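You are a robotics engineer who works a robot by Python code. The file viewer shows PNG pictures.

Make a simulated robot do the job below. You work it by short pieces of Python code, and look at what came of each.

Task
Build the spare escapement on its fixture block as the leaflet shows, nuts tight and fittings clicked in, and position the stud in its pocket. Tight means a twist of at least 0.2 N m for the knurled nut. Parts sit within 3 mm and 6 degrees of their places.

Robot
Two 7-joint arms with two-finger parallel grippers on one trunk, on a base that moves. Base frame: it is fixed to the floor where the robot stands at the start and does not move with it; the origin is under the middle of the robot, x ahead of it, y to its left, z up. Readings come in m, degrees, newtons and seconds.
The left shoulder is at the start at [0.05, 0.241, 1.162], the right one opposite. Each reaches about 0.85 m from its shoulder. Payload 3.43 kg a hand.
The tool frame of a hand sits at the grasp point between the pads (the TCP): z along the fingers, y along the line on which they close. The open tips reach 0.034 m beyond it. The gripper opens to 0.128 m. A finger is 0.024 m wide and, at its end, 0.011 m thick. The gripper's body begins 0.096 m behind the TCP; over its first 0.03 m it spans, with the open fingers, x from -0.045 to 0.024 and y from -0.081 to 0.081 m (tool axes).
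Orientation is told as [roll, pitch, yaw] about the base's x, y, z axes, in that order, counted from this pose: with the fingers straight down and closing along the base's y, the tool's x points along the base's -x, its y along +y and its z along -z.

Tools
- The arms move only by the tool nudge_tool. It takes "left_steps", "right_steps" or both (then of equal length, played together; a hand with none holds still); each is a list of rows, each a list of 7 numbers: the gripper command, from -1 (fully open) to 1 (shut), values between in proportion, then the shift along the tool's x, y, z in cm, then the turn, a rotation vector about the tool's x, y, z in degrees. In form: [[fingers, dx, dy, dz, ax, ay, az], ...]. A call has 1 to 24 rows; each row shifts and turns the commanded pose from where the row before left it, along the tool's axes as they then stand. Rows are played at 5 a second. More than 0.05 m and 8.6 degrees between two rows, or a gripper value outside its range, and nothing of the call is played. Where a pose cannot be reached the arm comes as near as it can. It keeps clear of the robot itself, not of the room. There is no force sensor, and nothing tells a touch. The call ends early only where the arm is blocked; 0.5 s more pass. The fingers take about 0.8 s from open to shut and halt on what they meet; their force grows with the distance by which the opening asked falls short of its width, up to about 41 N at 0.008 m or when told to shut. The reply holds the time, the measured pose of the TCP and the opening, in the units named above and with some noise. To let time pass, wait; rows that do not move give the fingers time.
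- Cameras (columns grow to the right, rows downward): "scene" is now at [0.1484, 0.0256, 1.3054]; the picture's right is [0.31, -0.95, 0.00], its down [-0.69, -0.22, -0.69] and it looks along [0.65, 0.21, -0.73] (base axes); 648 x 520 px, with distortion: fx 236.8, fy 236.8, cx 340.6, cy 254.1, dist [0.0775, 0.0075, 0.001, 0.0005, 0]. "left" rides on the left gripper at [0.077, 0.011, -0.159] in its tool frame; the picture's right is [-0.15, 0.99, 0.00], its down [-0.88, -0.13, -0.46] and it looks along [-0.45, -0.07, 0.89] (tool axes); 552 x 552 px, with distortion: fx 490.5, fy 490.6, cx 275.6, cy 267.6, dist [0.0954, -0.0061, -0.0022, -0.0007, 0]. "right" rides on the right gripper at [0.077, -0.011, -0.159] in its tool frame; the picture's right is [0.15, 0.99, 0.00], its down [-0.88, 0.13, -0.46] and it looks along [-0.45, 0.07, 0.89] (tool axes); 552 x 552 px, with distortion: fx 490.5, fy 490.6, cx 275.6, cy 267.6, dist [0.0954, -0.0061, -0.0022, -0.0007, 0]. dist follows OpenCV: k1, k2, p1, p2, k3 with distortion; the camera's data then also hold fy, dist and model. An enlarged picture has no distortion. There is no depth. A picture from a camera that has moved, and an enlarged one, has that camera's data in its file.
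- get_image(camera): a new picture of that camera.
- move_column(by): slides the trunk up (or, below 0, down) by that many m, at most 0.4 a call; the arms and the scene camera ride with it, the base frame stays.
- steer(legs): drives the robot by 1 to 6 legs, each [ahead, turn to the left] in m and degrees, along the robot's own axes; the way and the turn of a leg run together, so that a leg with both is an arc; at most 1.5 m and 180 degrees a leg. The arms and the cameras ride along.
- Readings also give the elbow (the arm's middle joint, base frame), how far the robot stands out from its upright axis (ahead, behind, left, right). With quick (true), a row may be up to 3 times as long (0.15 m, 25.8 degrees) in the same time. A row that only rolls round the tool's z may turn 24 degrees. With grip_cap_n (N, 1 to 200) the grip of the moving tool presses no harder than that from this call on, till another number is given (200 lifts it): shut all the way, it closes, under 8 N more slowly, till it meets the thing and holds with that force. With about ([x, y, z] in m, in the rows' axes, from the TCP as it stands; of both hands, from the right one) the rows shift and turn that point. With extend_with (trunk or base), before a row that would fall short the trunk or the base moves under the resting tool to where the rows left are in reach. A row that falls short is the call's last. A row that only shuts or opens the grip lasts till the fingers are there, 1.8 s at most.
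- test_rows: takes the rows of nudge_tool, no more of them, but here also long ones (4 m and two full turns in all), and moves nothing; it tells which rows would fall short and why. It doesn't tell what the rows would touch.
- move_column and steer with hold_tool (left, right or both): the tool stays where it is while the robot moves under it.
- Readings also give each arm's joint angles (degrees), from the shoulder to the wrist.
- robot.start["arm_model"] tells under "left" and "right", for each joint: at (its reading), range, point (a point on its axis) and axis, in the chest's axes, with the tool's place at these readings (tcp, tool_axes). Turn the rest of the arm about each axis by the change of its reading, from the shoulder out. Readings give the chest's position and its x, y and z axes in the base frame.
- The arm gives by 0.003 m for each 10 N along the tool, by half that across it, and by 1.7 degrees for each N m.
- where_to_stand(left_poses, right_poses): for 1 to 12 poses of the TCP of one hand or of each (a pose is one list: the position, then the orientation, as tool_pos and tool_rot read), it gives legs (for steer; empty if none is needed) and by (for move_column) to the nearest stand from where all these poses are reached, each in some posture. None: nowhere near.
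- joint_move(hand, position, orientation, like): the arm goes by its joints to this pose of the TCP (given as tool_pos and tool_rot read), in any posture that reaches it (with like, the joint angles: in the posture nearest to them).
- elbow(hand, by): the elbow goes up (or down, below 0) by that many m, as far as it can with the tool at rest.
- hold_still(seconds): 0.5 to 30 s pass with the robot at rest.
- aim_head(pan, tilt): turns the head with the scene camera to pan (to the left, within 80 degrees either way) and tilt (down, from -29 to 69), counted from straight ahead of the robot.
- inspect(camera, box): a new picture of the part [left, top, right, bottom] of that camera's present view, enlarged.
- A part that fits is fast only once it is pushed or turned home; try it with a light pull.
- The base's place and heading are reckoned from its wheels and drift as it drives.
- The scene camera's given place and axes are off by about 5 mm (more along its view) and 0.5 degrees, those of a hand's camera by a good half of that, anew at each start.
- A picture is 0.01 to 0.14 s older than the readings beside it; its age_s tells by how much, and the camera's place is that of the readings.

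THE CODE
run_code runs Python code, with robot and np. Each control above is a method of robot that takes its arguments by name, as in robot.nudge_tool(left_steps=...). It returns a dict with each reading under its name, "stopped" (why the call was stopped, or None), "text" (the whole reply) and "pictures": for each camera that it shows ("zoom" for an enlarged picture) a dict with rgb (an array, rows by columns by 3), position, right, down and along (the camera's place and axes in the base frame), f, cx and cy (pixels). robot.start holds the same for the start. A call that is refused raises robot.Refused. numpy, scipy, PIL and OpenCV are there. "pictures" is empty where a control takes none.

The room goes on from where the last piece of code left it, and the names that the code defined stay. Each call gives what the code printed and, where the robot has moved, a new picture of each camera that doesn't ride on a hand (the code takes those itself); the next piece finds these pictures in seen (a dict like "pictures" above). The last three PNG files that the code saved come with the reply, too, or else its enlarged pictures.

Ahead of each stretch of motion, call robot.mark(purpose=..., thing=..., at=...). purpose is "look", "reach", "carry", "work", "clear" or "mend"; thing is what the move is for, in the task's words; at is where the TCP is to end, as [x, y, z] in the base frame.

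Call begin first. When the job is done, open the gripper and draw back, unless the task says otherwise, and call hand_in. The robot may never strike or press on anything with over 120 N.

Request:
begin()

```text
The code runs in /workdir/runs/start0.
time_s: 0.0
left_tool_pos: [0.3635, 0.248, 1.1931]
left_tool_rot: [0.0, 0.0, 0.1]
left_grip_width: 0.1281
left_joint angles: [-20.3, 135.9, 50.5, 102.8, 136.5, -97.3, 44.5]
left_elbow: [0.1422, 0.4483, 1.3781]
right_tool_pos: [0.4329, -0.0744, 1.2046]
right_tool_rot: [0.1, 0.0, 0.0]
right_grip_width: 0.1279
right_joint angles: [124.4, 18.3, -87.8, 76.9, 120.2, -109.0, 64.4]
right_elbow: [0.2976, -0.3217, 1.3338]
trunk travel left (down, up): [-0.334, 0.067]
robot x, y, heading: [-0.0031, -0.0029, -0.1]
stands out: [0.48, 0.28, 0.52, 0.382]
chest position: [0.0004, -0.0003, 1.1631]
chest axes: [[1.0, 0.0, 0.0], [0.0, 1.0, 0.0], [0.0, 0.0, 1.0]]
head pan, tilt: [18.1, 46.5]
at 0 s; pictures: scene
```

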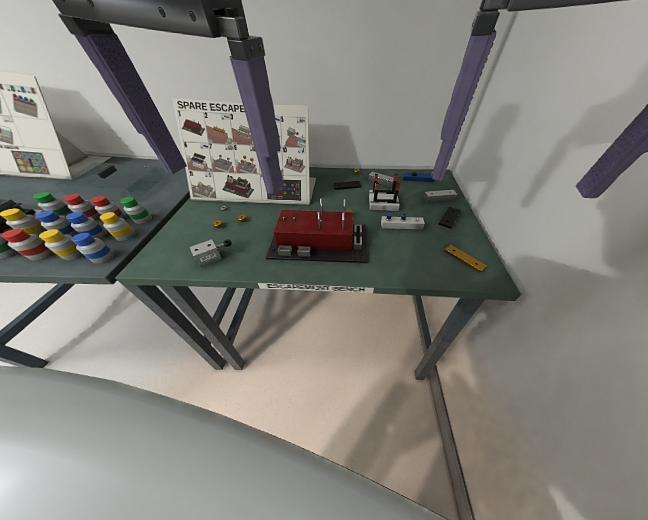

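```python
print(robot.start.keys())
print({k:v for k,v in robot.start.items() if k not in ('pictures',)})
from PIL import Image
def sv(p,name):
    Image.fromarray(p['rgb']).save(name)
r=robot.inspect(camera='scene',box=[170,90,320,210]); z=r['pictures']['zoom']; sv(z,'a.png'); print({k:v for k,v in z.items() if k!='rgb'}, z['rgb'].shape)
r=robot.inspect(camera='scene',box=[180,150,350,290]); sv(r['pictures']['zoom'],'b.png')
r=robot.inspect(camera='scene',box=[330,150,500,290]); sv(r['pictures']['zoom'],'c.png')
```

```text
dict_keys(['stopped', 'text', 'time_s', 'left_tool_pos', 'left_tool_rot', 'left_grip_width', 'left_joint angles', 'left_elbow', 'right_tool_pos', 'right_tool_rot', 'right_grip_width', 'right_joint angles', 'right_elbow', 'trunk travel left (down, up)', 'robot x, y, heading', 'stands out', 'chest position', 'chest axes', 'head pan, tilt', 'pictures', 'arm_model'])
{'stopped': None, 'text': 'time_s: 0.0\nleft_tool_pos: [0.3635, 0.248, 1.1931]\nleft_tool_rot: [0.0, 0.0, 0.1]\nleft_grip_width: 0.1281\nleft_joint angles: [-20.3, 135.9, 50.5, 102.8, 136.5, -97.3, 44.5]\nleft_elbow: [0.1422, 0.4483, 1.3781]\nright_tool_pos: [0.4329, -0.0744, 1.2046]\nright_tool_rot: [0.1, 0.0, 0.0]\nright_grip_width: 0.1279\nright_joint angles: [124.4, 18.3, -87.8, 76.9, 120.2, -109.0, 64.4]\nright_elbow: [0.2976, -0.3217, 1.3338]\ntrunk travel left (down, up): [-0.334, 0.067]\nrobot x, y, heading: [-0.0031, -0.0029, -0.1]\nstands out: [0.48, 0.28, 0.52, 0.382]\nchest position: [0.0004, -0.0003, 1.1631]\nchest axes: [[1.0, 0.0, 0.0], [0.0, 1.0, 0.0], [0.0, 0.0, 1.0]]\nhead pan, tilt: [18.1, 46.5]', 'time_s': 0.0, 'left_tool_pos': [0.3635, 0.248, 1.1931], 'left_tool_rot': [0.0, 0.0, 0.1], 'left_grip_width': 0.1281, 'left_joint angles': [-20.3, 135.9, 50.5, 102.8, 136.5, -97.3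, 44.5], 'left_elbow': [0.1422, 0.4483, 1.3781], 'right_tool_pos': [0.4329, -0.0744, 1.2046], 'right_tool_rot': [0.1, 0.0, 0.0], 'right_grip_width': 0.1279, 'right_joint angles': [124.4, 18.3, -87.8, 76.9, 120.2, -109.0, 64.4], 'right_elbow': [0.2976, -0.3217, 1.3338], 'trunk travel left (down, up)': [-0.334, 0.067], 'robot x, y, heading': [-0.0031, -0.0029, -0.1], 'stands out': [0.48, 0.28, 0.52, 0.382], 'chest position': [0.0004, -0.0003, 1.1631], 'chest axes': [[1.0, 0.0, 0.0], [0.0, 1.0, 0.0], [0.0, 0.0, 1.0]], 'head pan, tilt': [18.1, 46.5], 'arm_model': {'left': {'at': [-20.31, 135.9, 50.53, 102.79, 136.5, -97.3, 44.46], 'range': [[-66.0, 170.0], [-23.0, 147.0], [-147.0, 147.0], [2.0, 144.0], [-164.0, 164.0], [-115.0, 115.0], [-172.0, 172.0]], 'point': [[0.05, 0.1768, 0.0], [0.05, 0.2412, 0.0], [0.0732, 0.3059, 0.0626], [0.1429, 0.4458, 0.2144], [0.2192, 0.3902, 0.241], [0.3636, 0.2485, 0.267], [0.3636, 0.2485, 0.212]], 'axis': [[0.0, -1.0, 0.0], [0.9378, 0.0, -0.3471], [-0.2493, -0.6959, -0.6735], [0.5705, 0.4565, -0.6828], [-0.708, 0.6947, -0.1271], [-0.7004, -0.7138, 0.0], [0.0, 0.0, 1.0]], 'slides': [False, False, False, False, False, False, False], 'tcp': [0.3637, 0.2485, 0.031], 'tool_axes': [[-1.0, 0.0, 0.0], [0.0, 1.0, 0.0], [0.0, 0.0, -1.0]]}, 'right': {'at': [124.43, 18.33, -87.81, 76.95, 120.19, -108.96, 64.42], 'range': [[-66.0, 170.0], [-23.0, 147.0], [-147.0, 147.0], [2.0, 144.0], [-164.0, 164.0], [-115.0, 115.0], [-172.0, 172.0]], 'point': [[0.05, -0.1767, 0.0], [0.05, -0.2411, 0.0], [0.1228, -0.2704, 0.0499], [0.2975, -0.3197, 0.1706], [0.3508, -0.2482, 0.2113], [0.4341, -0.0742, 0.2776], [0.4341, -0.0742, 0.2226]], 'axis': [[0.0, -1.0, 0.0], [0.5654, 0.0, -0.8248], [0.7829, -0.3145, 0.5368], [-0.5749, -0.0362, 0.8174], [0.4083, 0.853, 0.325], [0.902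, -0.4318, 0.0], [0.0001, 0.0, -1.0]], 'slides': [False, False, False, False, False, False, False], 'tcp': [0.4342, -0.0742, 0.0416], 'tool_axes': [[-1.0, 0.0, -0.0001], [0.0, 1.0, 0.0], [0.0001, 0.0, -1.0]]}}}
{'position': array([0.1484, 0.0256, 1.3054]), 'right': array([ 0.3099, -0.9508,  0.    ]), 'down': array([-0.6896, -0.2248, -0.6884]), 'along': array([ 0.6545,  0.2133, -0.7254]), 'f': 1059.9, 'cx': 735.7, 'cy': 710.0, 'age_s': 0.042} (520, 648, 3)
at 0 s; pictures: a.png, b.png, c.png
```

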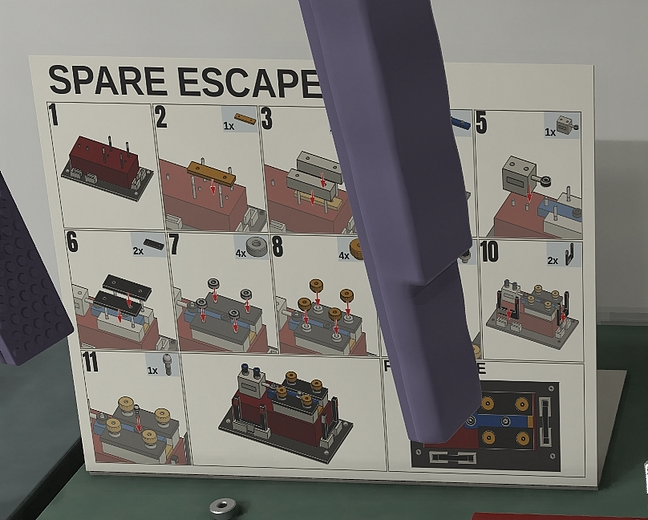

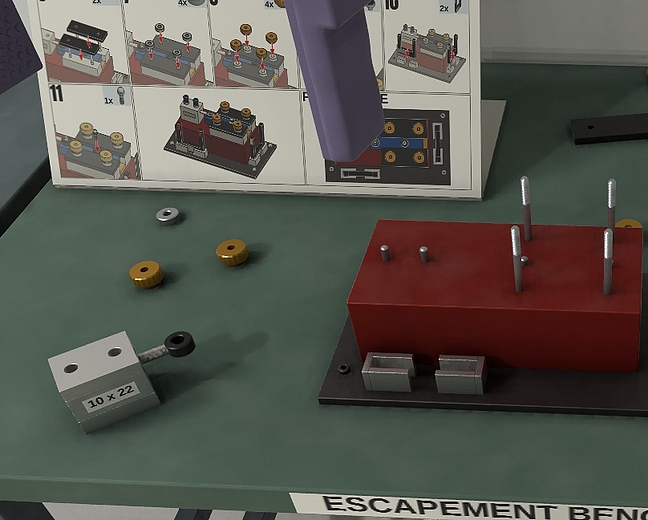

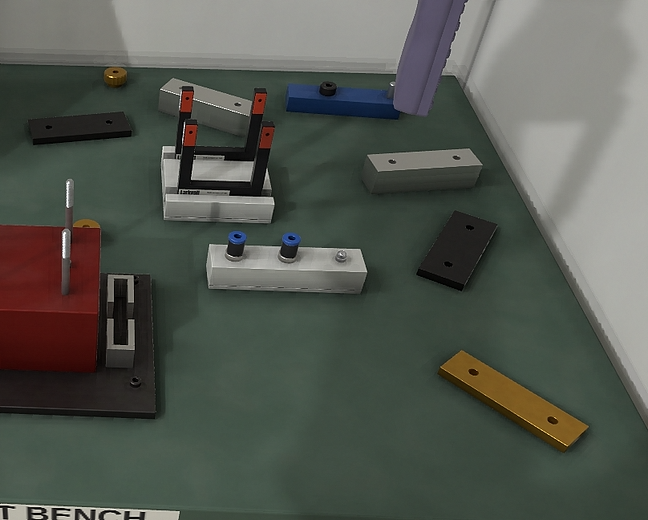

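```python
for c in ('left','right'):
    r=robot.get_image(camera=c); p=r['pictures'][c]; sv(p,c+'.png'); print({k:v for k,v in p.items() if k!='rgb'})
r=robot.get_image(camera='scene'); p=r['pictures']['scene'];print({k:v for k,v in p.items() if k!='rgb'})
```

```text
{'position': array([0.2869, 0.2602, 1.3523]), 'right': array([ 1.444e-01,  9.895e-01, -6.000e-04]), 'down': array([ 0.8805, -0.1282,  0.4562]), 'along': array([ 0.4514, -0.0665, -0.8898]), 'f': 490.5, 'cx': 275.6, 'cy': 267.6, 'fy': 490.6, 'dist': array([ 0.0954, -0.0061, -0.0022, -0.0007,  0.    ]), 'model': 'radial', 'age_s': 0.037}
{'position': array([ 0.3574, -0.0854,  1.3621]), 'right': array([-1.470e-01,  9.891e-01,  6.000e-04]), 'down': array([0.8811, 0.1307, 0.4546]), 'along': array([ 0.4496,  0.0674, -0.8907]), 'f': 490.5, 'cx': 275.6, 'cy': 267.6, 'fy': 490.6, 'dist': array([ 0.0954, -0.0061, -0.0022, -0.0007,  0.    ]), 'model': 'radial', 'age_s': 0.015}
{'position': array([0.1484, 0.0256, 1.3054]), 'right': array([ 0.3099, -0.9508,  0.    ]), 'down': array([-0.6896, -0.2248, -0.6884]), 'along': array([ 0.6545,  0.2133, -0.7254]), 'f': 236.8, 'cx': 340.6, 'cy': 254.1, 'fy': 236.8, 'dist': array([0.0775, 0.0075, 0.001 , 0.0005, 0.    ]), 'model': 'radial', 'age_s': 0.042}
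at 0 s; pictures: left.png, right.png
```

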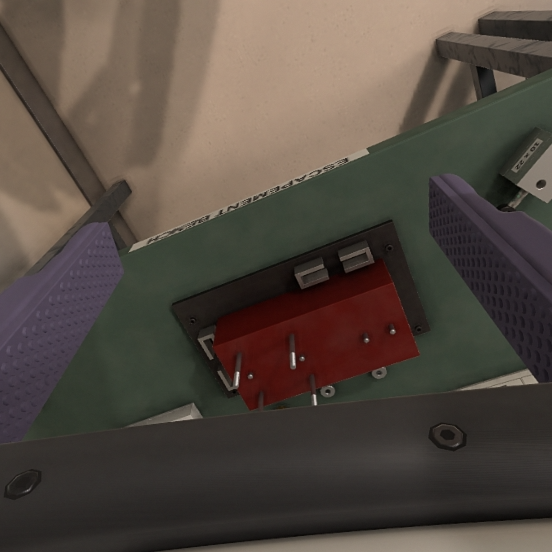

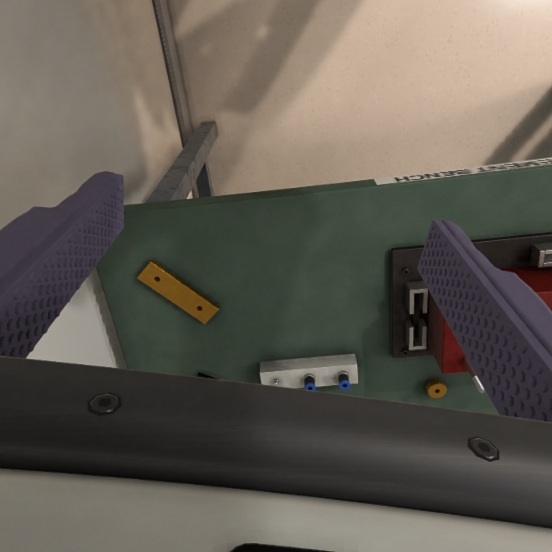

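```python
def zoom(cam,box,name):
    r=robot.inspect(camera=cam,box=list(box)); z=r['pictures']['zoom']; sv(z,name); return z
z=zoom('scene',[174,106,254,170],'a.png')
z=zoom('scene',[180,145,260,209],'b.png')
z=zoom('scene',[250,106,330,170],'c.png')
```

```text
at 0 s; pictures: a.png, b.png, c.png
```

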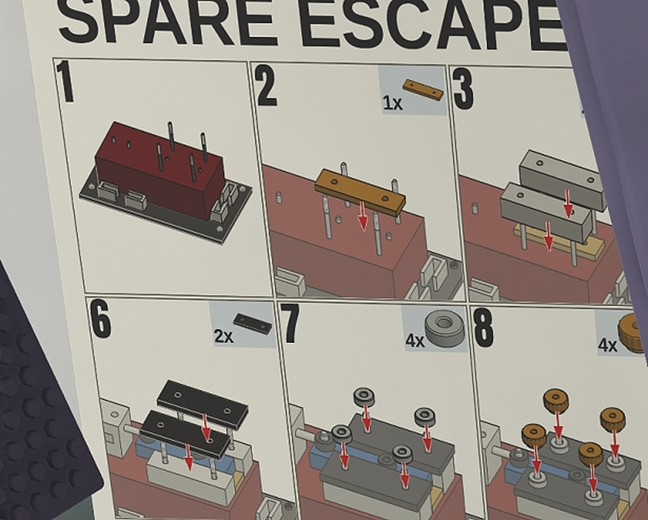

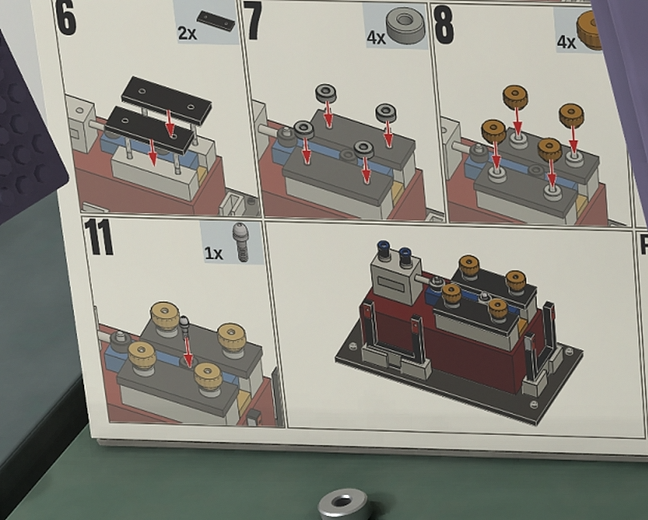

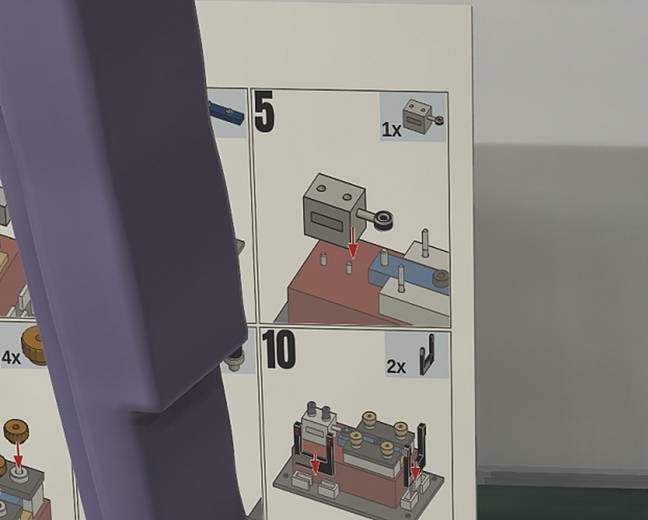

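```python
import cv2, pickle
from scipy.spatial.transform import Rotation as Rot
from scipy.optimize import least_squares
np.set_printoptions(precision=4,suppress=True,linewidth=160)
def camR(p):
    R=np.array([p['right'],p['down'],p['along']],float)
    U,_,Vt=np.linalg.svd(R); return U@Vt
def Kof(p): return np.array([[p['f'],0,p['cx']],[0,p.get('fy',p['f']),p['cy']],[0,0,1.]])
def dist(p): return np.array(p.get('dist',np.zeros(5)),float)
def ray(p,u,v):
    xy=cv2.undistortPoints(np.array([[[u,v]]],float),Kof(p),dist(p))[0,0]
    d=camR(p).T@np.array([xy[0],xy[1],1.]); return np.array(p['position'],float),d/np.linalg.norm(d)
def onz(p,u,v,z):
    o,d=ray(p,u,v); return o+d*(z-o[2])/d[2]
def proj(p,X):
    X=np.atleast_2d(np.array(X,float)); c=(X-p['position'])@camR(p).T
    uv,_=cv2.projectPoints(c,np.zeros(3),np.zeros(3),Kof(p),dist(p)); return uv[:,0,:]
def tri(obs):
    A=np.zeros((3,3));b=np.zeros(3);rs=[ray(*o) for o in obs]
    for o,d in rs:
        M=np.eye(3)-np.outer(d,d);A+=M;b+=M@o
    X=np.linalg.solve(A,b)
    return X,[round(1000*np.linalg.norm((np.eye(3)-np.outer(d,d))@(X-o)),1) for o,d in rs]
P={}
P['s1']=zoom('scene',[260,180,380,276],'a.png')
P['l1']=zoom('left',[160,180,440,460],'b.png')
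P['r1']=zoom('right',[250,200,490,440],'c.png')
for k in P: print(k,P[k]['rgb'].shape)
```

```text
s1 (520, 648, 3)
l1 (552, 552, 3)
r1 (552, 552, 3)
at 0 s; pictures: a.png, b.png, c.png
```

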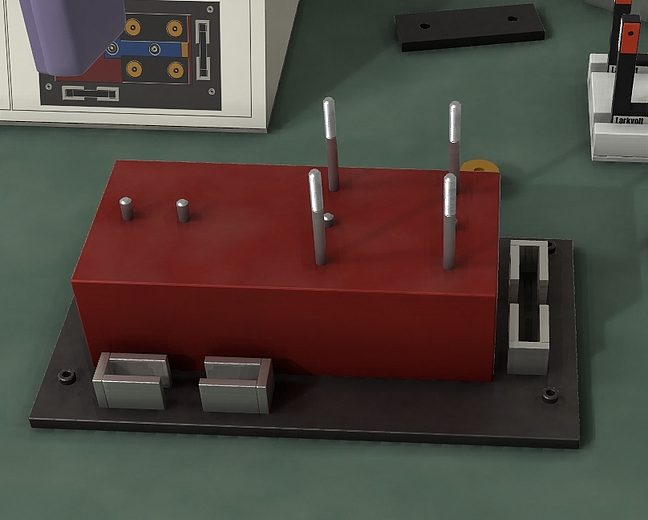

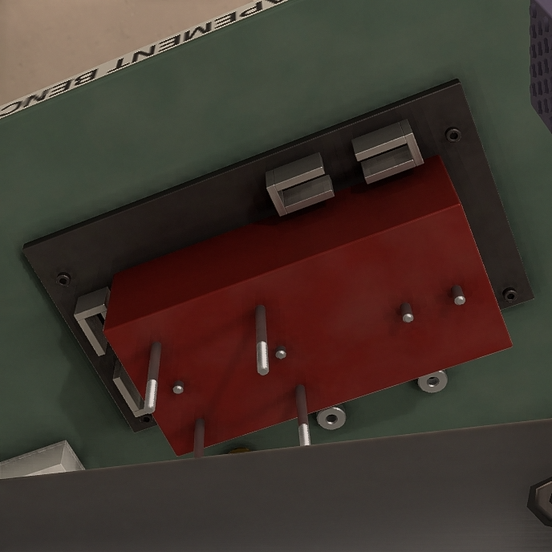

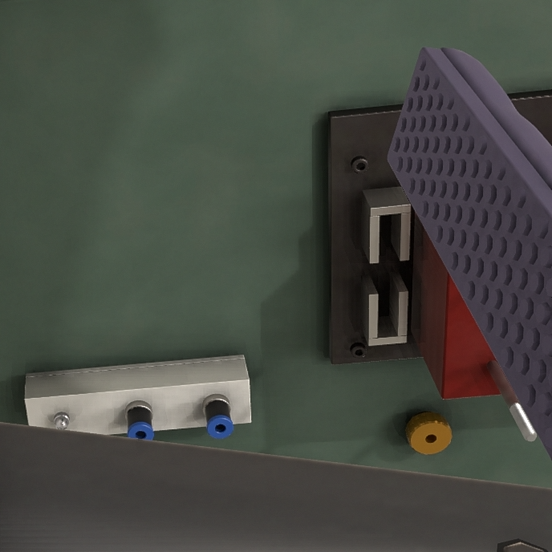

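```python
s,l,r_=P['s1'],P['l1'],P['r1']
pts={
'plateFL':[(s,30,419),(l,459,83)],
'plateFR':[(s,579,440),(l,22,249),(r_,329,116)],
'screwFL':[(s,67,374),(l,453,135)],
'screwFR':[(s,550,394),(l,63,280),(r_,360,165)],
'redFL':[(s,72,280),(l,461,203)],
'redFR':[(s,497,294),(l,103,331)],
'redBL':[(s,117,160),(l,512,346)],
'redBR':[(s,501,172),(l,178,456),(r_,443,398)],
'pin1':[(s,126,200),(l,460,300)],
'pin2':[(s,183,202),(l,408,318)],
'studFL':[(s,315,172),(l,263,371)],
'studFR':[(s,450,176),(l,149,410)],
}
W={}
for k,o in pts.items():
    X,e=tri(o);W[k]=X;print(k,X,e)
d=W['redFR']-W['redFL'];print(np.degrees(np.arctan2(d[1],d[0])),np.linalg.norm(d))
d=W['plateFR']-W['plateFL'];print(np.degrees(np.arctan2(d[1],d[0])),np.linalg.norm(d))
```

```text
plateFL [0.518  0.3654 0.8126] [np.float64(2.9), np.float64(2.9)]
plateFR [0.5829 0.0881 0.8273] [np.float64(5.2), np.float64(4.7), np.float64(1.3)]
screwFL [0.5486 0.3594 0.8186] [np.float64(2.9), np.float64(2.9)]
screwFR [0.6064 0.1097 0.8312] [np.float64(5.6), np.float64(5.1), np.float64(1.7)]
redFL [0.5633 0.3518 0.8747] [np.float64(2.9), np.float64(2.9)]
redFR [0.6105 0.1407 0.8858] [np.float64(4.7), np.float64(4.7)]
redBL [0.6661 0.3795 0.8732] [np.float64(4.6), np.float64(4.6)]
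redBR [0.7085 0.1682 0.887 ] [np.float64(6.3), np.float64(6.0), np.float64(1.9)]
pin1 [0.6186 0.3469 0.8871] [np.float64(4.0), np.float64(4.0)]
pin2 [0.6254 0.3167 0.8884] [np.float64(4.4), np.float64(4.4)]
studFL [0.6115 0.233  0.9374] [np.float64(5.0), np.float64(5.0)]
studFR [0.6253 0.1695 0.9407] [np.float64(5.6), np.float64(5.6)]
-77.40165863801491 0.21667011117114174
-76.83987468859472 0.28517902463859784
at 0 s; pictures: none, as the robot has not moved
```

```python
S0=robot.get_image(camera='scene')['pictures']['scene']; P['s0']=S0
im=Image.fromarray(S0['rgb']).resize((1296,1040),Image.LANCZOS); im.save('a.png')
th=np.radians(13.0); Rb=np.array([[np.cos(th),np.sin(th),0],[-np.sin(th),np.cos(th),0],[0,0,1]])
for k,(u,v,z) in dict(FL=(116,279,.815),FR=(521,294,.815),BR=(451,170,.815),BL=(190,168,.815),brass=(466,258,.82),black1=(450,217,.82),gray1=(441,194,.835),blue=(418,176,.83),gray2=(383,177,.835),black2=(347,185,.82),nutB=(357,171,.825),forks=(385,197,.84),fit=(402,220,.835),cyl=(205,249,.85),nut1=(218,224,.82),nut2=(242,218,.82),wash=(224,208,.82),leafL=(191,200,.815),leafR=(310,204,.815),
 wall1=(428,330,0),wall2=(470,515,0),legFR=(419,377,0),legFL=(241,367,0),legL2=(218,368,0)).items():
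    X=onz(S0,u,v,z);print(k,X,Rb@X)
```

```text
FL [0.3409 0.6674 0.815 ] [0.4823 0.5736 0.815 ]
FR [ 0.5998 -0.2764  0.815 ] [ 0.5223 -0.4042  0.815 ]
BR [ 1.1903 -0.1162  0.815 ] [ 1.1337 -0.381   0.815 ]
BL [0.8639 0.9111 0.815 ] [1.0467 0.6934 0.815 ]
brass [ 0.6785 -0.1609  0.82  ] [ 0.625  -0.3094  0.82  ]
black1 [ 0.8549 -0.1181  0.82  ] [ 0.8064 -0.3073  0.82  ]
gray1 [ 0.9602 -0.0817  0.835 ] [ 0.9172 -0.2956  0.835 ]
blue [1.0751 0.0072 0.83  ] [ 1.0492 -0.2348  0.83  ]
gray2 [1.0191 0.1352 0.835 ] [ 1.0234 -0.0975  0.835 ]
black2 [0.9453 0.2593 0.82  ] [0.9793 0.04   0.82  ]
nutB [1.0537 0.2494 0.825 ] [1.0828 0.0059 0.825 ]
forks [0.877  0.1005 0.84  ] [ 0.8772 -0.0994  0.84  ]
fit [0.7735 0.0261 0.835 ] [ 0.7596 -0.1486  0.835 ]
cyl [0.4662 0.506  0.85  ] [0.5681 0.3882 0.85  ]
nut1 [0.5912 0.5749 0.82  ] [0.7054 0.4272 0.82  ]
nut2 [0.641  0.5233 0.82  ] [0.7423 0.3657 0.82  ]
wash [0.6688 0.6101 0.82  ] [0.7889 0.444  0.82  ]
leafL [0.6772 0.7487 0.815 ] [0.8283 0.5772 0.815 ]
leafR [0.7906 0.3493 0.815 ] [0.849  0.1625 0.815 ]
wall1 [ 0.9108 -0.2538  0.    ] [ 0.8304 -0.4522  0.    ]
wall2 [ 0.262  -0.4172  0.    ] [ 0.1615 -0.4654  0.    ]
legFR [ 0.6438 -0.2245  0.    ] [ 0.5768 -0.3635  0.    ]
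legFL [0.4103 0.648  0.    ] [0.5456 0.5391 0.    ]
legL2 [0.3742 0.7554 0.    ] [0.5345 0.6519 0.    ]
at 0 s; pictures: a.png
```

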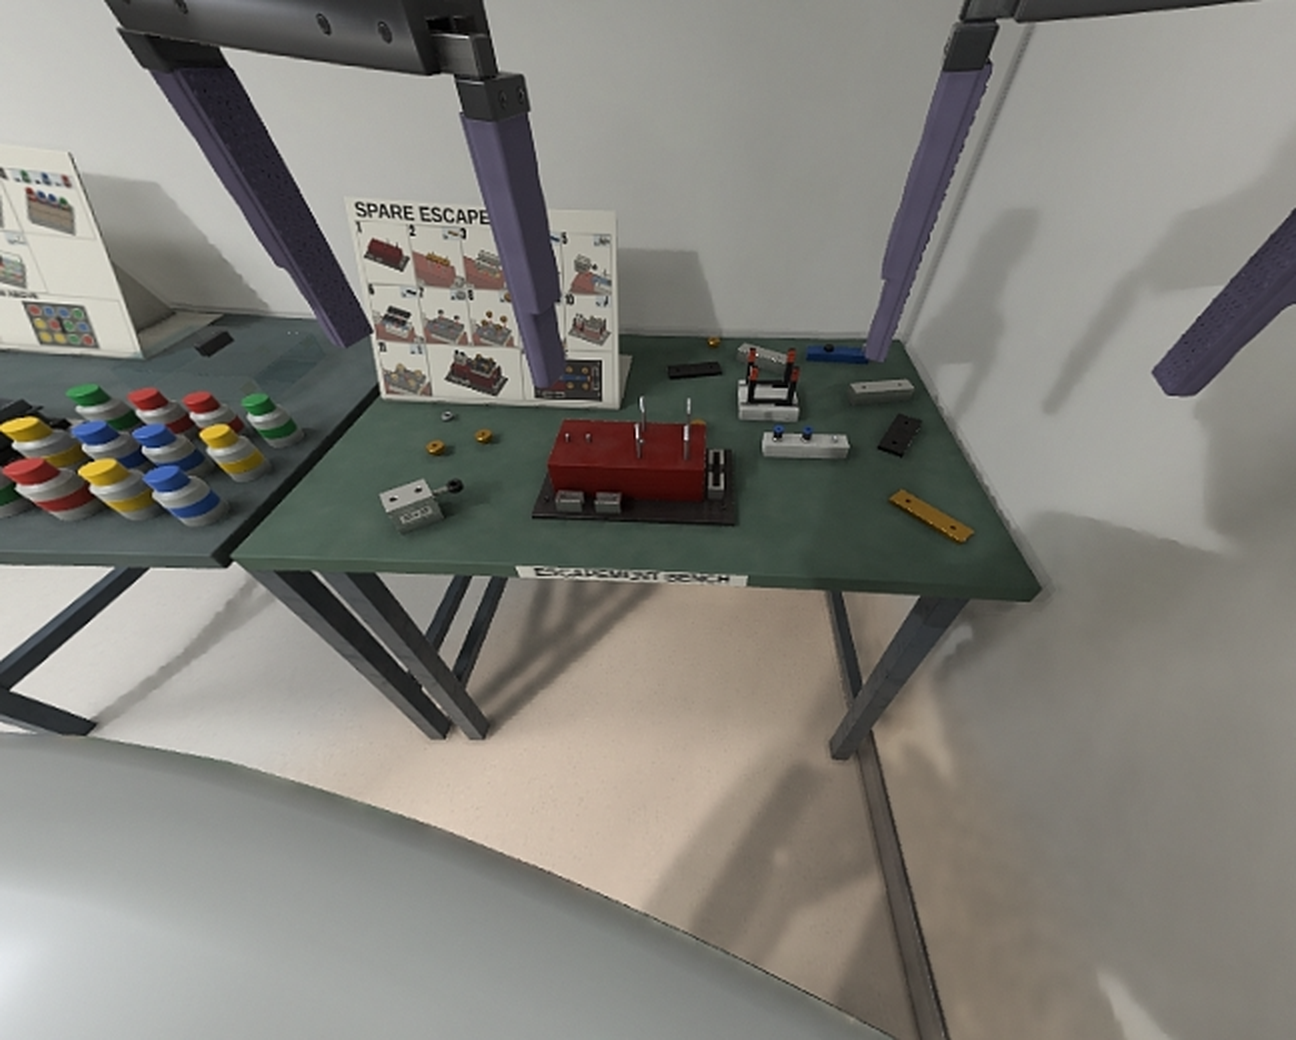

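```python
def b2w(x,y,z): return list(Rb.T@np.array([x,y,z]))
for name,kw in {
 'R fix':dict(right_poses=[b2w(.68,.05,.9)+[0,0,13]]),
 'R blue':dict(right_poses=[b2w(1.03,-.23,.84)+[0,0,13]]),
 'R nutB':dict(right_poses=[b2w(1.05,0,.84)+[0,0,13]]),
 'R all':dict(right_poses=[b2w(1.05,0,.84)+[0,0,13],b2w(1.03,-.23,.84)+[0,0,13],b2w(.68,.05,.9)+[0,0,13],b2w(.62,-.3,.84)+[0,0,13]]),
 'both':dict(right_poses=[b2w(1.05,0,.84)+[0,0,13],b2w(1.03,-.23,.84)+[0,0,13],b2w(.68,.05,.9)+[0,0,13],b2w(.62,-.3,.84)+[0,0,13]],left_poses=[b2w(.57,.39,.86)+[0,0,13],b2w(.79,.44,.84)+[0,0,13],b2w(.68,.15,.9)+[0,0,13]]),
 }.items():
    try:
        r=robot.where_to_stand(**kw);print(name,r['text'])
    except Exception as e: print(name,e)
print([m for m in dir(robot) if not m.startswith('_')])
```

```text
R fix legs: [[0.0, 33.7], [0.2704, 0.0], [0.0, -33.7]]
by: 0.0
R blue legs: [[0.3, 0.0], [0.0, 60.0]]
by: -0.1
R nutB legs: [[0.0, 14.0], [0.3092, 0.0], [0.0, 76.0]]
by: -0.2
R all legs: [[0.3, 0.0], [0.0, 90.0]]
by: -0.2
both legs: None
by: None
['Refused', 'start']
at 0 s; pictures: scene
```

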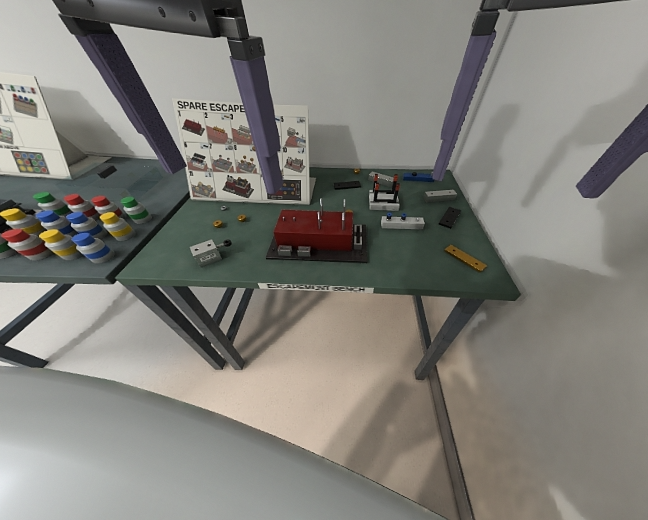

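```python
for u,v in [(0,367),(50,368),(100,377),(150,390),(200,406),(250,424),(300,445),(350,470),(400,497),(440,519)]:
    print((u,v),onz(S0,u,v,1.2),onz(S0,u,v,0.82),onz(S0,u,v,0.0))
AM=robot.start['arm_model']
R0=np.diag([-1.,1,-1])
def rpy2R(r): return Rot.from_euler('xyz',r,degrees=True).as_matrix()@R0
def R2rpy(R): return Rot.from_matrix(R@R0.T).as_euler('xyz',degrees=True)
def fk(h,q,pts=False):
    m=AM[h];R=np.eye(3);t=np.zeros(3);out=[]
    for i in range(7):
        p=np.array(m['point'][i]);a=np.array(m['axis'][i]);a=a/np.linalg.norm(a)
        out.append(R@p+t)
        Ri=Rot.from_rotvec(a*np.radians(q[i]-m['at'][i])).as_matrix()
        t=R@(p-Ri@p)+t;R=R@Ri
    X=R@np.array(m['tcp'])+t;Rt=R@np.array(m['tool_axes']).T
    return (X,Rt,out) if pts else (X,Rt)
for h in ('left','right'):
    X,Rt,o=fk(h,np.zeros(7),True);print(h,X,Rt,np.array(o))
```

```text
(0, 367) [0.1468 0.162  1.2   ] [0.1412 0.6538 0.82  ] [0.1291 1.715  0.    ]
(50, 368) [0.1505 0.1453 1.2   ] [0.158  0.5769 0.82  ] [0.1742 1.5083 0.    ]
(100, 377) [0.1524 0.1249 1.2   ] [0.1667 0.483  0.82  ] [0.1977 1.2558 0.    ]
(150, 390) [0.1535 0.1034 1.2   ] [0.1719 0.3841 0.82  ] [0.2115 0.9897 0.    ]
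(200, 406) [0.1541 0.082  1.2   ] [0.1749 0.2853 0.82  ] [0.2196 0.7241 0.    ]
(250, 424) [0.1546 0.0614 1.2   ] [0.1771 0.1907 0.82  ] [0.2256 0.4696 0.    ]
(300, 445) [0.1548 0.0421 1.2   ] [0.1777 0.1017 0.82  ] [0.2273 0.2303 0.    ]
(350, 470) [0.1544 0.0244 1.2   ] [0.176  0.0202 0.82  ] [0.2227 0.0112 0.    ]
(400, 497) [0.154  0.0088 1.2   ] [ 0.1742 -0.0517  0.82  ] [ 0.2179 -0.1824  0.    ]
(440, 519) [ 0.1539 -0.0022  1.2   ] [ 0.1736 -0.1025  0.82  ] [ 0.2161 -0.319   0.    ]
left [ 0.0502  0.2413 -0.8459] [[-1.     -0.     -0.0001]
 [-0.      1.      0.0001]
 [ 0.0001  0.0001 -1.    ]] [[ 0.05    0.1768  0.    ]
 [ 0.05    0.2412  0.    ]
 [ 0.05    0.2412 -0.093 ]
 [ 0.07    0.2412 -0.3099]
 [ 0.05    0.2413 -0.406 ]
 [ 0.0501  0.2413 -0.6099]
 [ 0.0501  0.2413 -0.6649]]
right [ 0.0502 -0.2412 -0.846 ] [[-1.     -0.     -0.    ]
 [-0.      1.     -0.0001]
 [ 0.     -0.0001 -1.    ]] [[ 0.05   -0.1767  0.    ]
 [ 0.05   -0.2411  0.    ]
 [ 0.05   -0.2412 -0.093 ]
 [ 0.07   -0.2412 -0.3101]
 [ 0.0501 -0.2412 -0.406 ]
 [ 0.0501 -0.2412 -0.61  ]
 [ 0.0501 -0.2412 -0.665 ]]
at 0 s; pictures: none, as the robot has not moved
```

```python
def adj(p,x):
    # x: rotvec (rad) & shift (m) in camera axes
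    R=camR(p); Rn=Rot.from_rotvec(x[:3]).as_matrix().T@R
    q=dict(p); q['right'],q['down'],q['along']=Rn; q['position']=np.array(p['position'])+R.T@x[3:]
    return q
camid={id(s):0,id(l):1,id(r_):2}
def model(x):
    ox,oy,oz,a,L,Wd,H,pl,pr,pf,sl,sr,sf=x[:13]
    c,sn=np.cos(a),np.sin(a)
    f=lambda u,v,w:np.array([ox+c*u-sn*v,oy+sn*u+c*v,oz+w])
    return dict(redFL=f(0,0,0),redFR=f(0,-L,0),redBL=f(Wd,0,0),redBR=f(Wd,-L,0),plateFL=f(-pf,pl,-H),plateFR=f(-pf,-L-pr,-H),screwFL=f(-sf,sl,-H+.004),screwFR=f(-sf,-L-sr,-H+.004),
      pin1=f(Wd/2,-x[13],x[15]),pin2=f(Wd/2,-x[14],x[15]),studFL=f(x[16],-x[17],x[19]),studFR=f(x[16],-x[18],x[19]))
def res(x):
    M=model(x[18:]);out=[]
    for k,o in pts.items():
        for p,u,v in o:
            q=adj(p,x[6*camid[id(p)]:][:6]); out+=list((proj(q,M[k])[0]-[u,v])/1.5)
    for i,sc in enumerate([1,.6,.6]):
        out+=list(x[6*i:6*i+3]/np.radians(.5*sc))+list(x[6*i+3:6*i+6]/(.005*sc))
    return out
x0=np.r_[np.zeros(18),.563,.352,.88,.227,.216,.105,.06,.025,.045,.04,.01,.03,.02,.02,.05,.01,.025,.13,.19,.055]
so=least_squares(res,x0);print(so.cost,np.degrees(so.x[:18].reshape(3,6)[:,:3]),so.x[:18].reshape(3,6)[:,3:],so.x[18:],np.degrees(so.x[21]))
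C=np.linalg.inv(so.jac.T@so.jac);print(np.sqrt(np.diag(C))[18:])
zt=so.x[20]-so.x[24]-0.006;print(zt)
S0a=adj(S0,so.x[:6])
th=so.x[21]; Rb=np.array([[np.cos(th),np.sin(th),0],[-np.sin(th),np.cos(th),0],[0,0,1]])
for k,(u,v,z) in dict(FL=(116,279,0),FR=(521,294,0),BR=(451,170,0),BL=(190,168,0),brass=(466,258,.005),black1=(450,217,.005),gray1=(441,194,.02),blue=(418,176,.015),gray2=(383,177,.02),black2=(347,185,.005),nutB=(357,171,.008),forks=(385,197,.025),fit=(402,220,.02),cyl=(205,249,.04),nut1=(218,224,.008),nut2=(242,218,.008),wash=(224,208,.005),leafL=(191,200,0),leafR=(310,204,0),
 wall1=(428,330,-zt),wall2=(470,515,-zt),legFR=(419,377,-zt),legFL=(241,367,-zt),legL2=(218,368,-zt)).items():
    X=onz(S0a,u,v,z+zt);print(k,X,Rb@X)
```

```text
5.190148009659367 [[ 0.4587 -0.0681  0.0287]
 [ 0.1157  0.0758 -0.0356]
 [-0.0279  0.0842  0.1058]] [[ 0.0013 -0.0032 -0.0081]
 [ 0.0003 -0.0007  0.0037]
 [ 0.0007  0.0003 -0.0007]] [0.5528 0.3466 0.8945 0.2605 0.2114 0.1013 0.0612 0.0243 0.0446 0.0382 0.0114 0.0299 0.0101 0.0182 0.048  0.0115 0.0198 0.1232 0.1873 0.0559] 14.925302901647955
[0.0049 0.0049 0.0076 0.0048 0.0033 0.0017 0.0016 0.0009 0.0009 0.0014 0.0008 0.0008 0.0013 0.0008 0.001  0.0007 0.0016 0.0021 0.003  0.002 ]
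0.8273400743289017
FL [0.3412 0.6662 0.8273] [0.5013 0.5559 0.8273]
FR [ 0.5988 -0.2754  0.8273] [ 0.5077 -0.4204  0.8273]
BR [ 1.1972 -0.117   0.8273] [ 1.1266 -0.4214  0.8273]
BL [0.8705 0.9185 0.8273] [1.0777 0.6633 0.8273]
brass [ 0.6782 -0.1607  0.8323] [ 0.6139 -0.33    0.8323]
black1 [ 0.8562 -0.1184  0.8323] [ 0.7968 -0.3349  0.8323]
gray1 [ 0.9631 -0.0822  0.8473] [ 0.9094 -0.3274  0.8473]
blue [1.0805 0.007  0.8423] [ 1.0459 -0.2715  0.8423]
gray2 [1.0244 0.1356 0.8473] [ 1.0247 -0.1328  0.8473]
black2 [0.9499 0.2603 0.8323] [0.9848 0.0068 0.8323]
nutB [1.0641 0.2517 0.8353] [ 1.093  -0.0309  0.8353]
forks [0.8797 0.1004 0.8523] [ 0.8759 -0.1295  0.8523]
fit [0.7746 0.0258 0.8473] [ 0.7551 -0.1746  0.8473]
cyl [0.4628 0.5    0.8673] [0.576  0.3639 0.8673]
nut1 [0.5898 0.5722 0.8353] [0.7173 0.401  0.8353]
nut2 [0.6396 0.521  0.8353] [0.7522 0.3387 0.8353]
wash [0.6711 0.6118 0.8323] [0.806  0.4183 0.8323]
leafL [0.6801 0.7518 0.8273] [0.8508 0.5512 0.8273]
leafR [0.7934 0.3502 0.8273] [0.8568 0.134  0.8273]
wall1 [ 0.9251 -0.2536  0.    ] [ 0.8286 -0.4834  0.    ]
wall2 [ 0.2697 -0.4171  0.    ] [ 0.1532 -0.4725  0.    ]
legFR [ 0.6548 -0.2238  0.    ] [ 0.575  -0.3849  0.    ]
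legFL [0.4193 0.6565 0.    ] [0.5743 0.5263 0.    ]
legL2 [0.3828 0.765  0.    ] [0.5669 0.6406 0.    ]
at 0 s; pictures: none, as the robot has not moved
```

```python
def stand_of(legs):
    x,y,h=robot.start['robot x, y, heading']
    for a,t in legs:
        x+=a*np.cos(np.radians(h+t/2));y+=a*np.sin(np.radians(h+t/2));h+=t
    b=Rb@np.array([x,y,0]);return b[:2],h-np.degrees(th)
def wts(name,R=[],L=[]):
    kw={}
    if R: kw['right_poses']=[b2w(*p[:3])+[0,0,15+(p[3] if len(p)>3 else 0)] for p in R]
    if L: kw['left_poses']=[b2w(*p[:3])+[0,0,15+(p[3] if len(p)>3 else 0)] for p in L]
    r=robot.where_to_stand(**kw)
    print(name,r['legs'],r['by'],stand_of(r['legs']) if r['legs'] is not None else None)
for x in (.85,.9,.95,1.0,1.05,1.1):
    wts(x,R=[(x,-.15,.86)],L=[(x,.3,.86)])
wts('all',R=[(1.09,-.03,.86),(1.045,-.27,.86),(.61,-.33,.86),(.65,.04,.95)])
wts('all+cyl',R=[(1.09,-.03,.86),(1.045,-.27,.86),(.61,-.33,.86),(.65,.04,.95)],L=[(.576,.364,.87)])
```

```text
0.85 [[0.0, 26.6], [0.3354, 0.0], [0.0, -11.6]] 0.0 (array([0.3248, 0.0653]), np.float64(-0.025302901647954457))
0.9 [[0.0, 11.3], [0.3824, 0.0], [0.0, 3.7]] 0.0 (array([ 0.3778, -0.0268]), np.float64(-0.02530290164795268))
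0.95 [[0.0, 11.3], [0.3824, 0.0], [0.0, 3.7]] 0.0 (array([ 0.3778, -0.0268]), np.float64(-0.02530290164795268))
1.0 None None None
1.05 None None None
1.1 None None None
all [[0.0, 14.0], [0.3092, 0.0], [0.0, 76.0]] -0.2 (array([ 0.3054, -0.0075]), np.float64(74.97469709835205))
all+cyl None None None
at 0 s; pictures: scene
```

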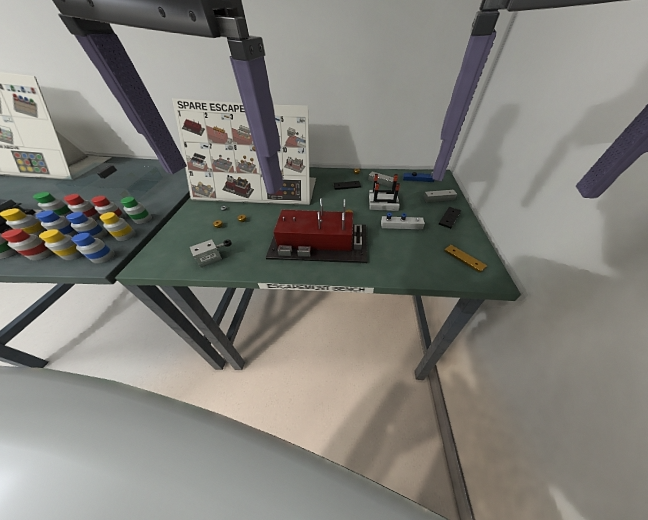

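```python
robot.mark(purpose='look',thing='room between the base and the bench',at=list(robot.start['right_tool_pos']))
r=robot.aim_head(pan=0,tilt=69);print(r['text'])
p=robot.get_image(camera='scene')['pictures']['scene'];P['s2']=p;print({k:v for k,v in p.items() if k!='rgb'})
```

```text
time_s: 1.3
left_tool_pos: [0.3635, 0.248, 1.1931]
left_tool_rot: [0.0, 0.0, 0.1]
left_grip_width: 0.1281
left_joint angles: [-20.3, 135.9, 50.5, 102.8, 136.5, -97.3, 44.5]
left_elbow: [0.1422, 0.4483, 1.3781]
right_tool_pos: [0.4329, -0.0744, 1.2046]
right_tool_rot: [0.1, 0.0, 0.0]
right_grip_width: 0.1279
right_joint angles: [124.4, 18.3, -87.8, 76.9, 120.2, -109.0, 64.4]
right_elbow: [0.2976, -0.3217, 1.3338]
trunk travel left (down, up): [-0.334, 0.067]
robot x, y, heading: [-0.0031, -0.0029, -0.1]
stands out: [0.48, 0.28, 0.52, 0.382]
chest position: [0.0004, -0.0003, 1.1631]
chest axes: [[1.0, 0.0, 0.0], [0.0, 1.0, 0.0], [0.0, 0.0, 1.0]]
head pan, tilt: [-0.1, 68.8]
{'position': array([ 0.1272, -0.0001,  1.2779]), 'right': array([-0.0014, -1.    ,  0.    ]), 'down': array([-0.9321,  0.0013, -0.3621]), 'along': array([ 0.3621, -0.0005, -0.9321]), 'f': 236.8, 'cx': 340.6, 'cy': 254.1, 'fy': 236.8, 'dist': array([0.0775, 0.0075, 0.001 , 0.0005, 0.    ]), 'model': 'radial', 'age_s': 0.034}
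at 1 s; pictures: scene
```

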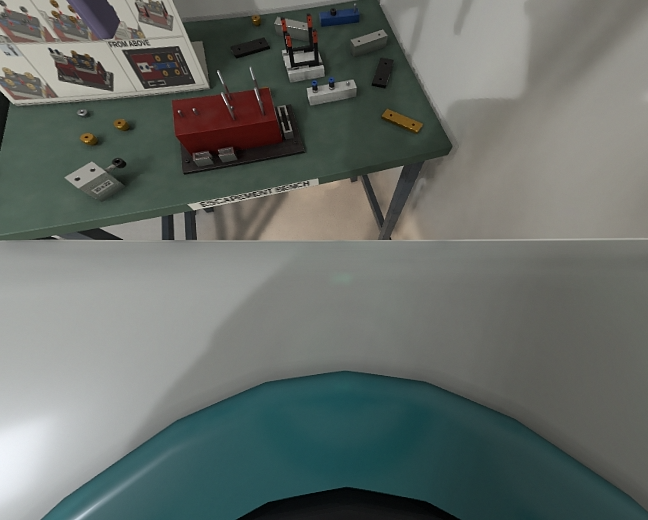

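```python
P['s2a']=zoom('scene',[115,35,205,107],'a.png')
P['s2b']=zoom('scene',[270,0,390,96],'b.png')
P['s2c']=zoom('scene',[165,60,310,176],'c.png')
```

```text
at 1 s; pictures: a.png, b.png, c.png
```

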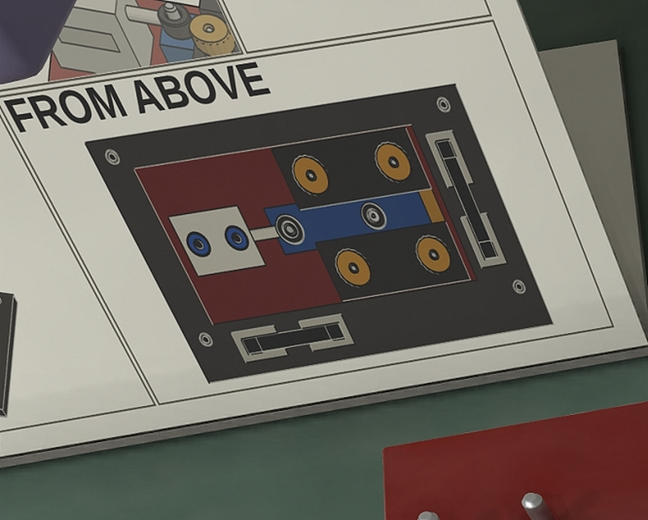

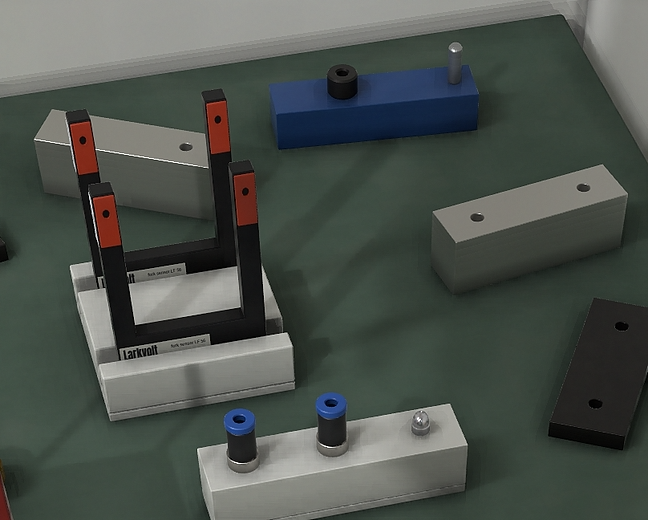

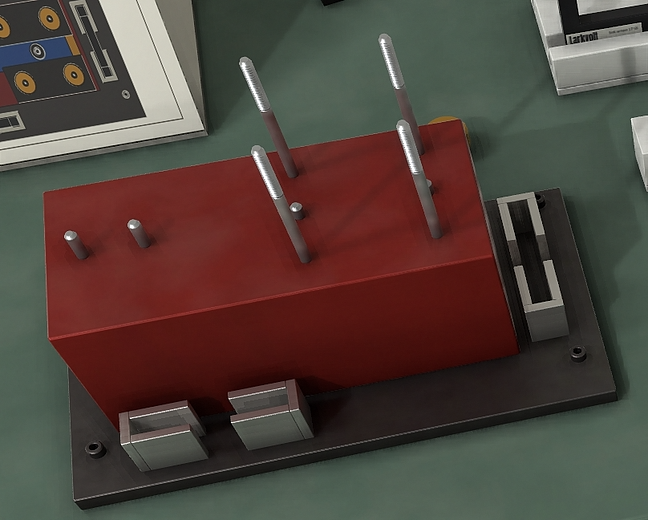

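```python
img=P['s2a']['rgb']
src=np.float32([[85,141],[456,84],[553,322],[209,383]])
Wp,Hp=280*4,170*4
H=cv2.getPerspectiveTransform(src,np.float32([[40,40],[40+Wp,40],[40+Wp,40+Hp],[40,40+Hp]]))
Image.fromarray(cv2.warpPerspective(img,H,(Wp+80,Hp+80),flags=cv2.INTER_CUBIC)).save('a.png')
P['s2d']=zoom('scene',[40,35,125,103],'b.png')
P['s2e']=zoom('scene',[350,25,440,97+45],'c.png')
```

```text
at 1 s; pictures: a.png, b.png, c.png
```

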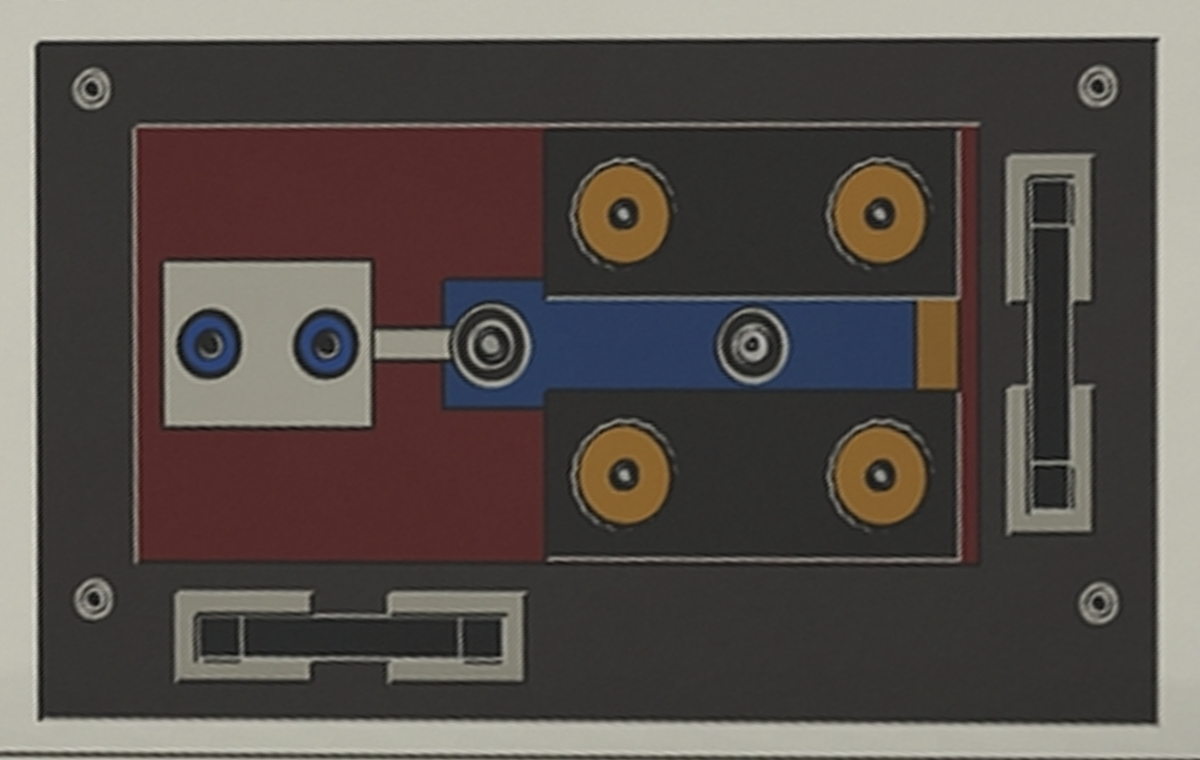

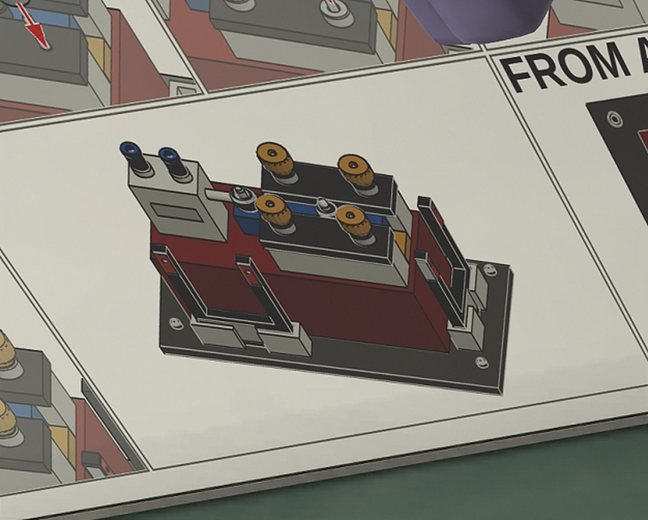

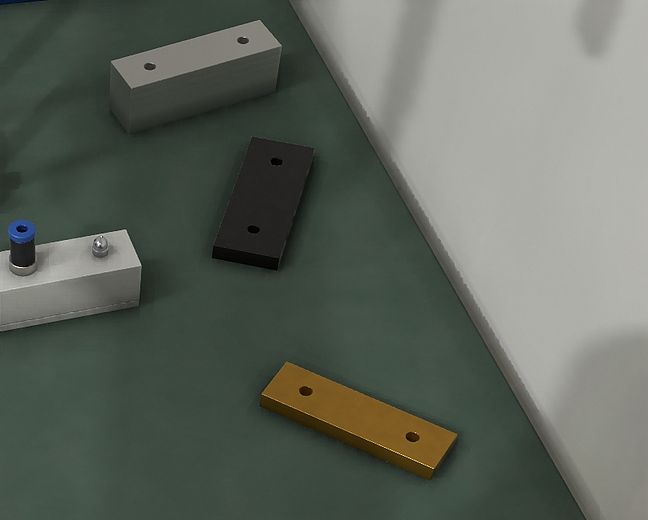

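```python
ST=dict(r)
def pose(h,st=None):
    st=st or ST
    return np.array(st[h+'_tool_pos'],float),rpy2R(st[h+'_tool_rot'])
def row(p0,R0_,p1,R1,g):
    return [float(g)]+[float(v) for v in 100*(R0_.T@(np.array(p1)-p0))]+[float(v) for v in Rot.from_matrix(R0_.T@R1).as_rotvec(degrees=True)]
def test(h,wps,g=0):
    p,R=pose(h);rows=[]
    for q,Rq in wps:
        rows.append(row(p,R,q,Rq,g));p,R=np.array(q),Rq
    return robot.test_rows(**{h+'_steps':rows})
Rd=rpy2R([0,0,0])
t=test('left',[([.36,.1,.7],Rd)]+[([x,.0,.7],Rd) for x in (.3,.25,.2,.15,.1,.05)],1)
print(t)
```

```text
{'stopped': None, 'text': 'left hand would fall short: row 1, 2, 3, 4, 5, 6, 7 (row 1: joint 1, 2 at its end (1 is at the shoulder); short by 0.169 m and 0.0 degrees; no clear posture reaches the last pose from here; it does with the base -0.2 m ahead and 0.0 to the left; with extend_with the robot looks for a place from which the rows are in reach)', 'left hand would fall short': 'row 1, 2, 3, 4, 5, 6, 7 (row 1: joint 1, 2 at its end (1 is at the shoulder); short by 0.169 m and 0.0 degrees; no clear posture reaches the last pose from here; it does with the base -0.2 m ahead and 0.0 to the left; with extend_with the robot looks for a place from which the rows are in reach)', 'pictures': {}}
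at 1 s; pictures: scene
```

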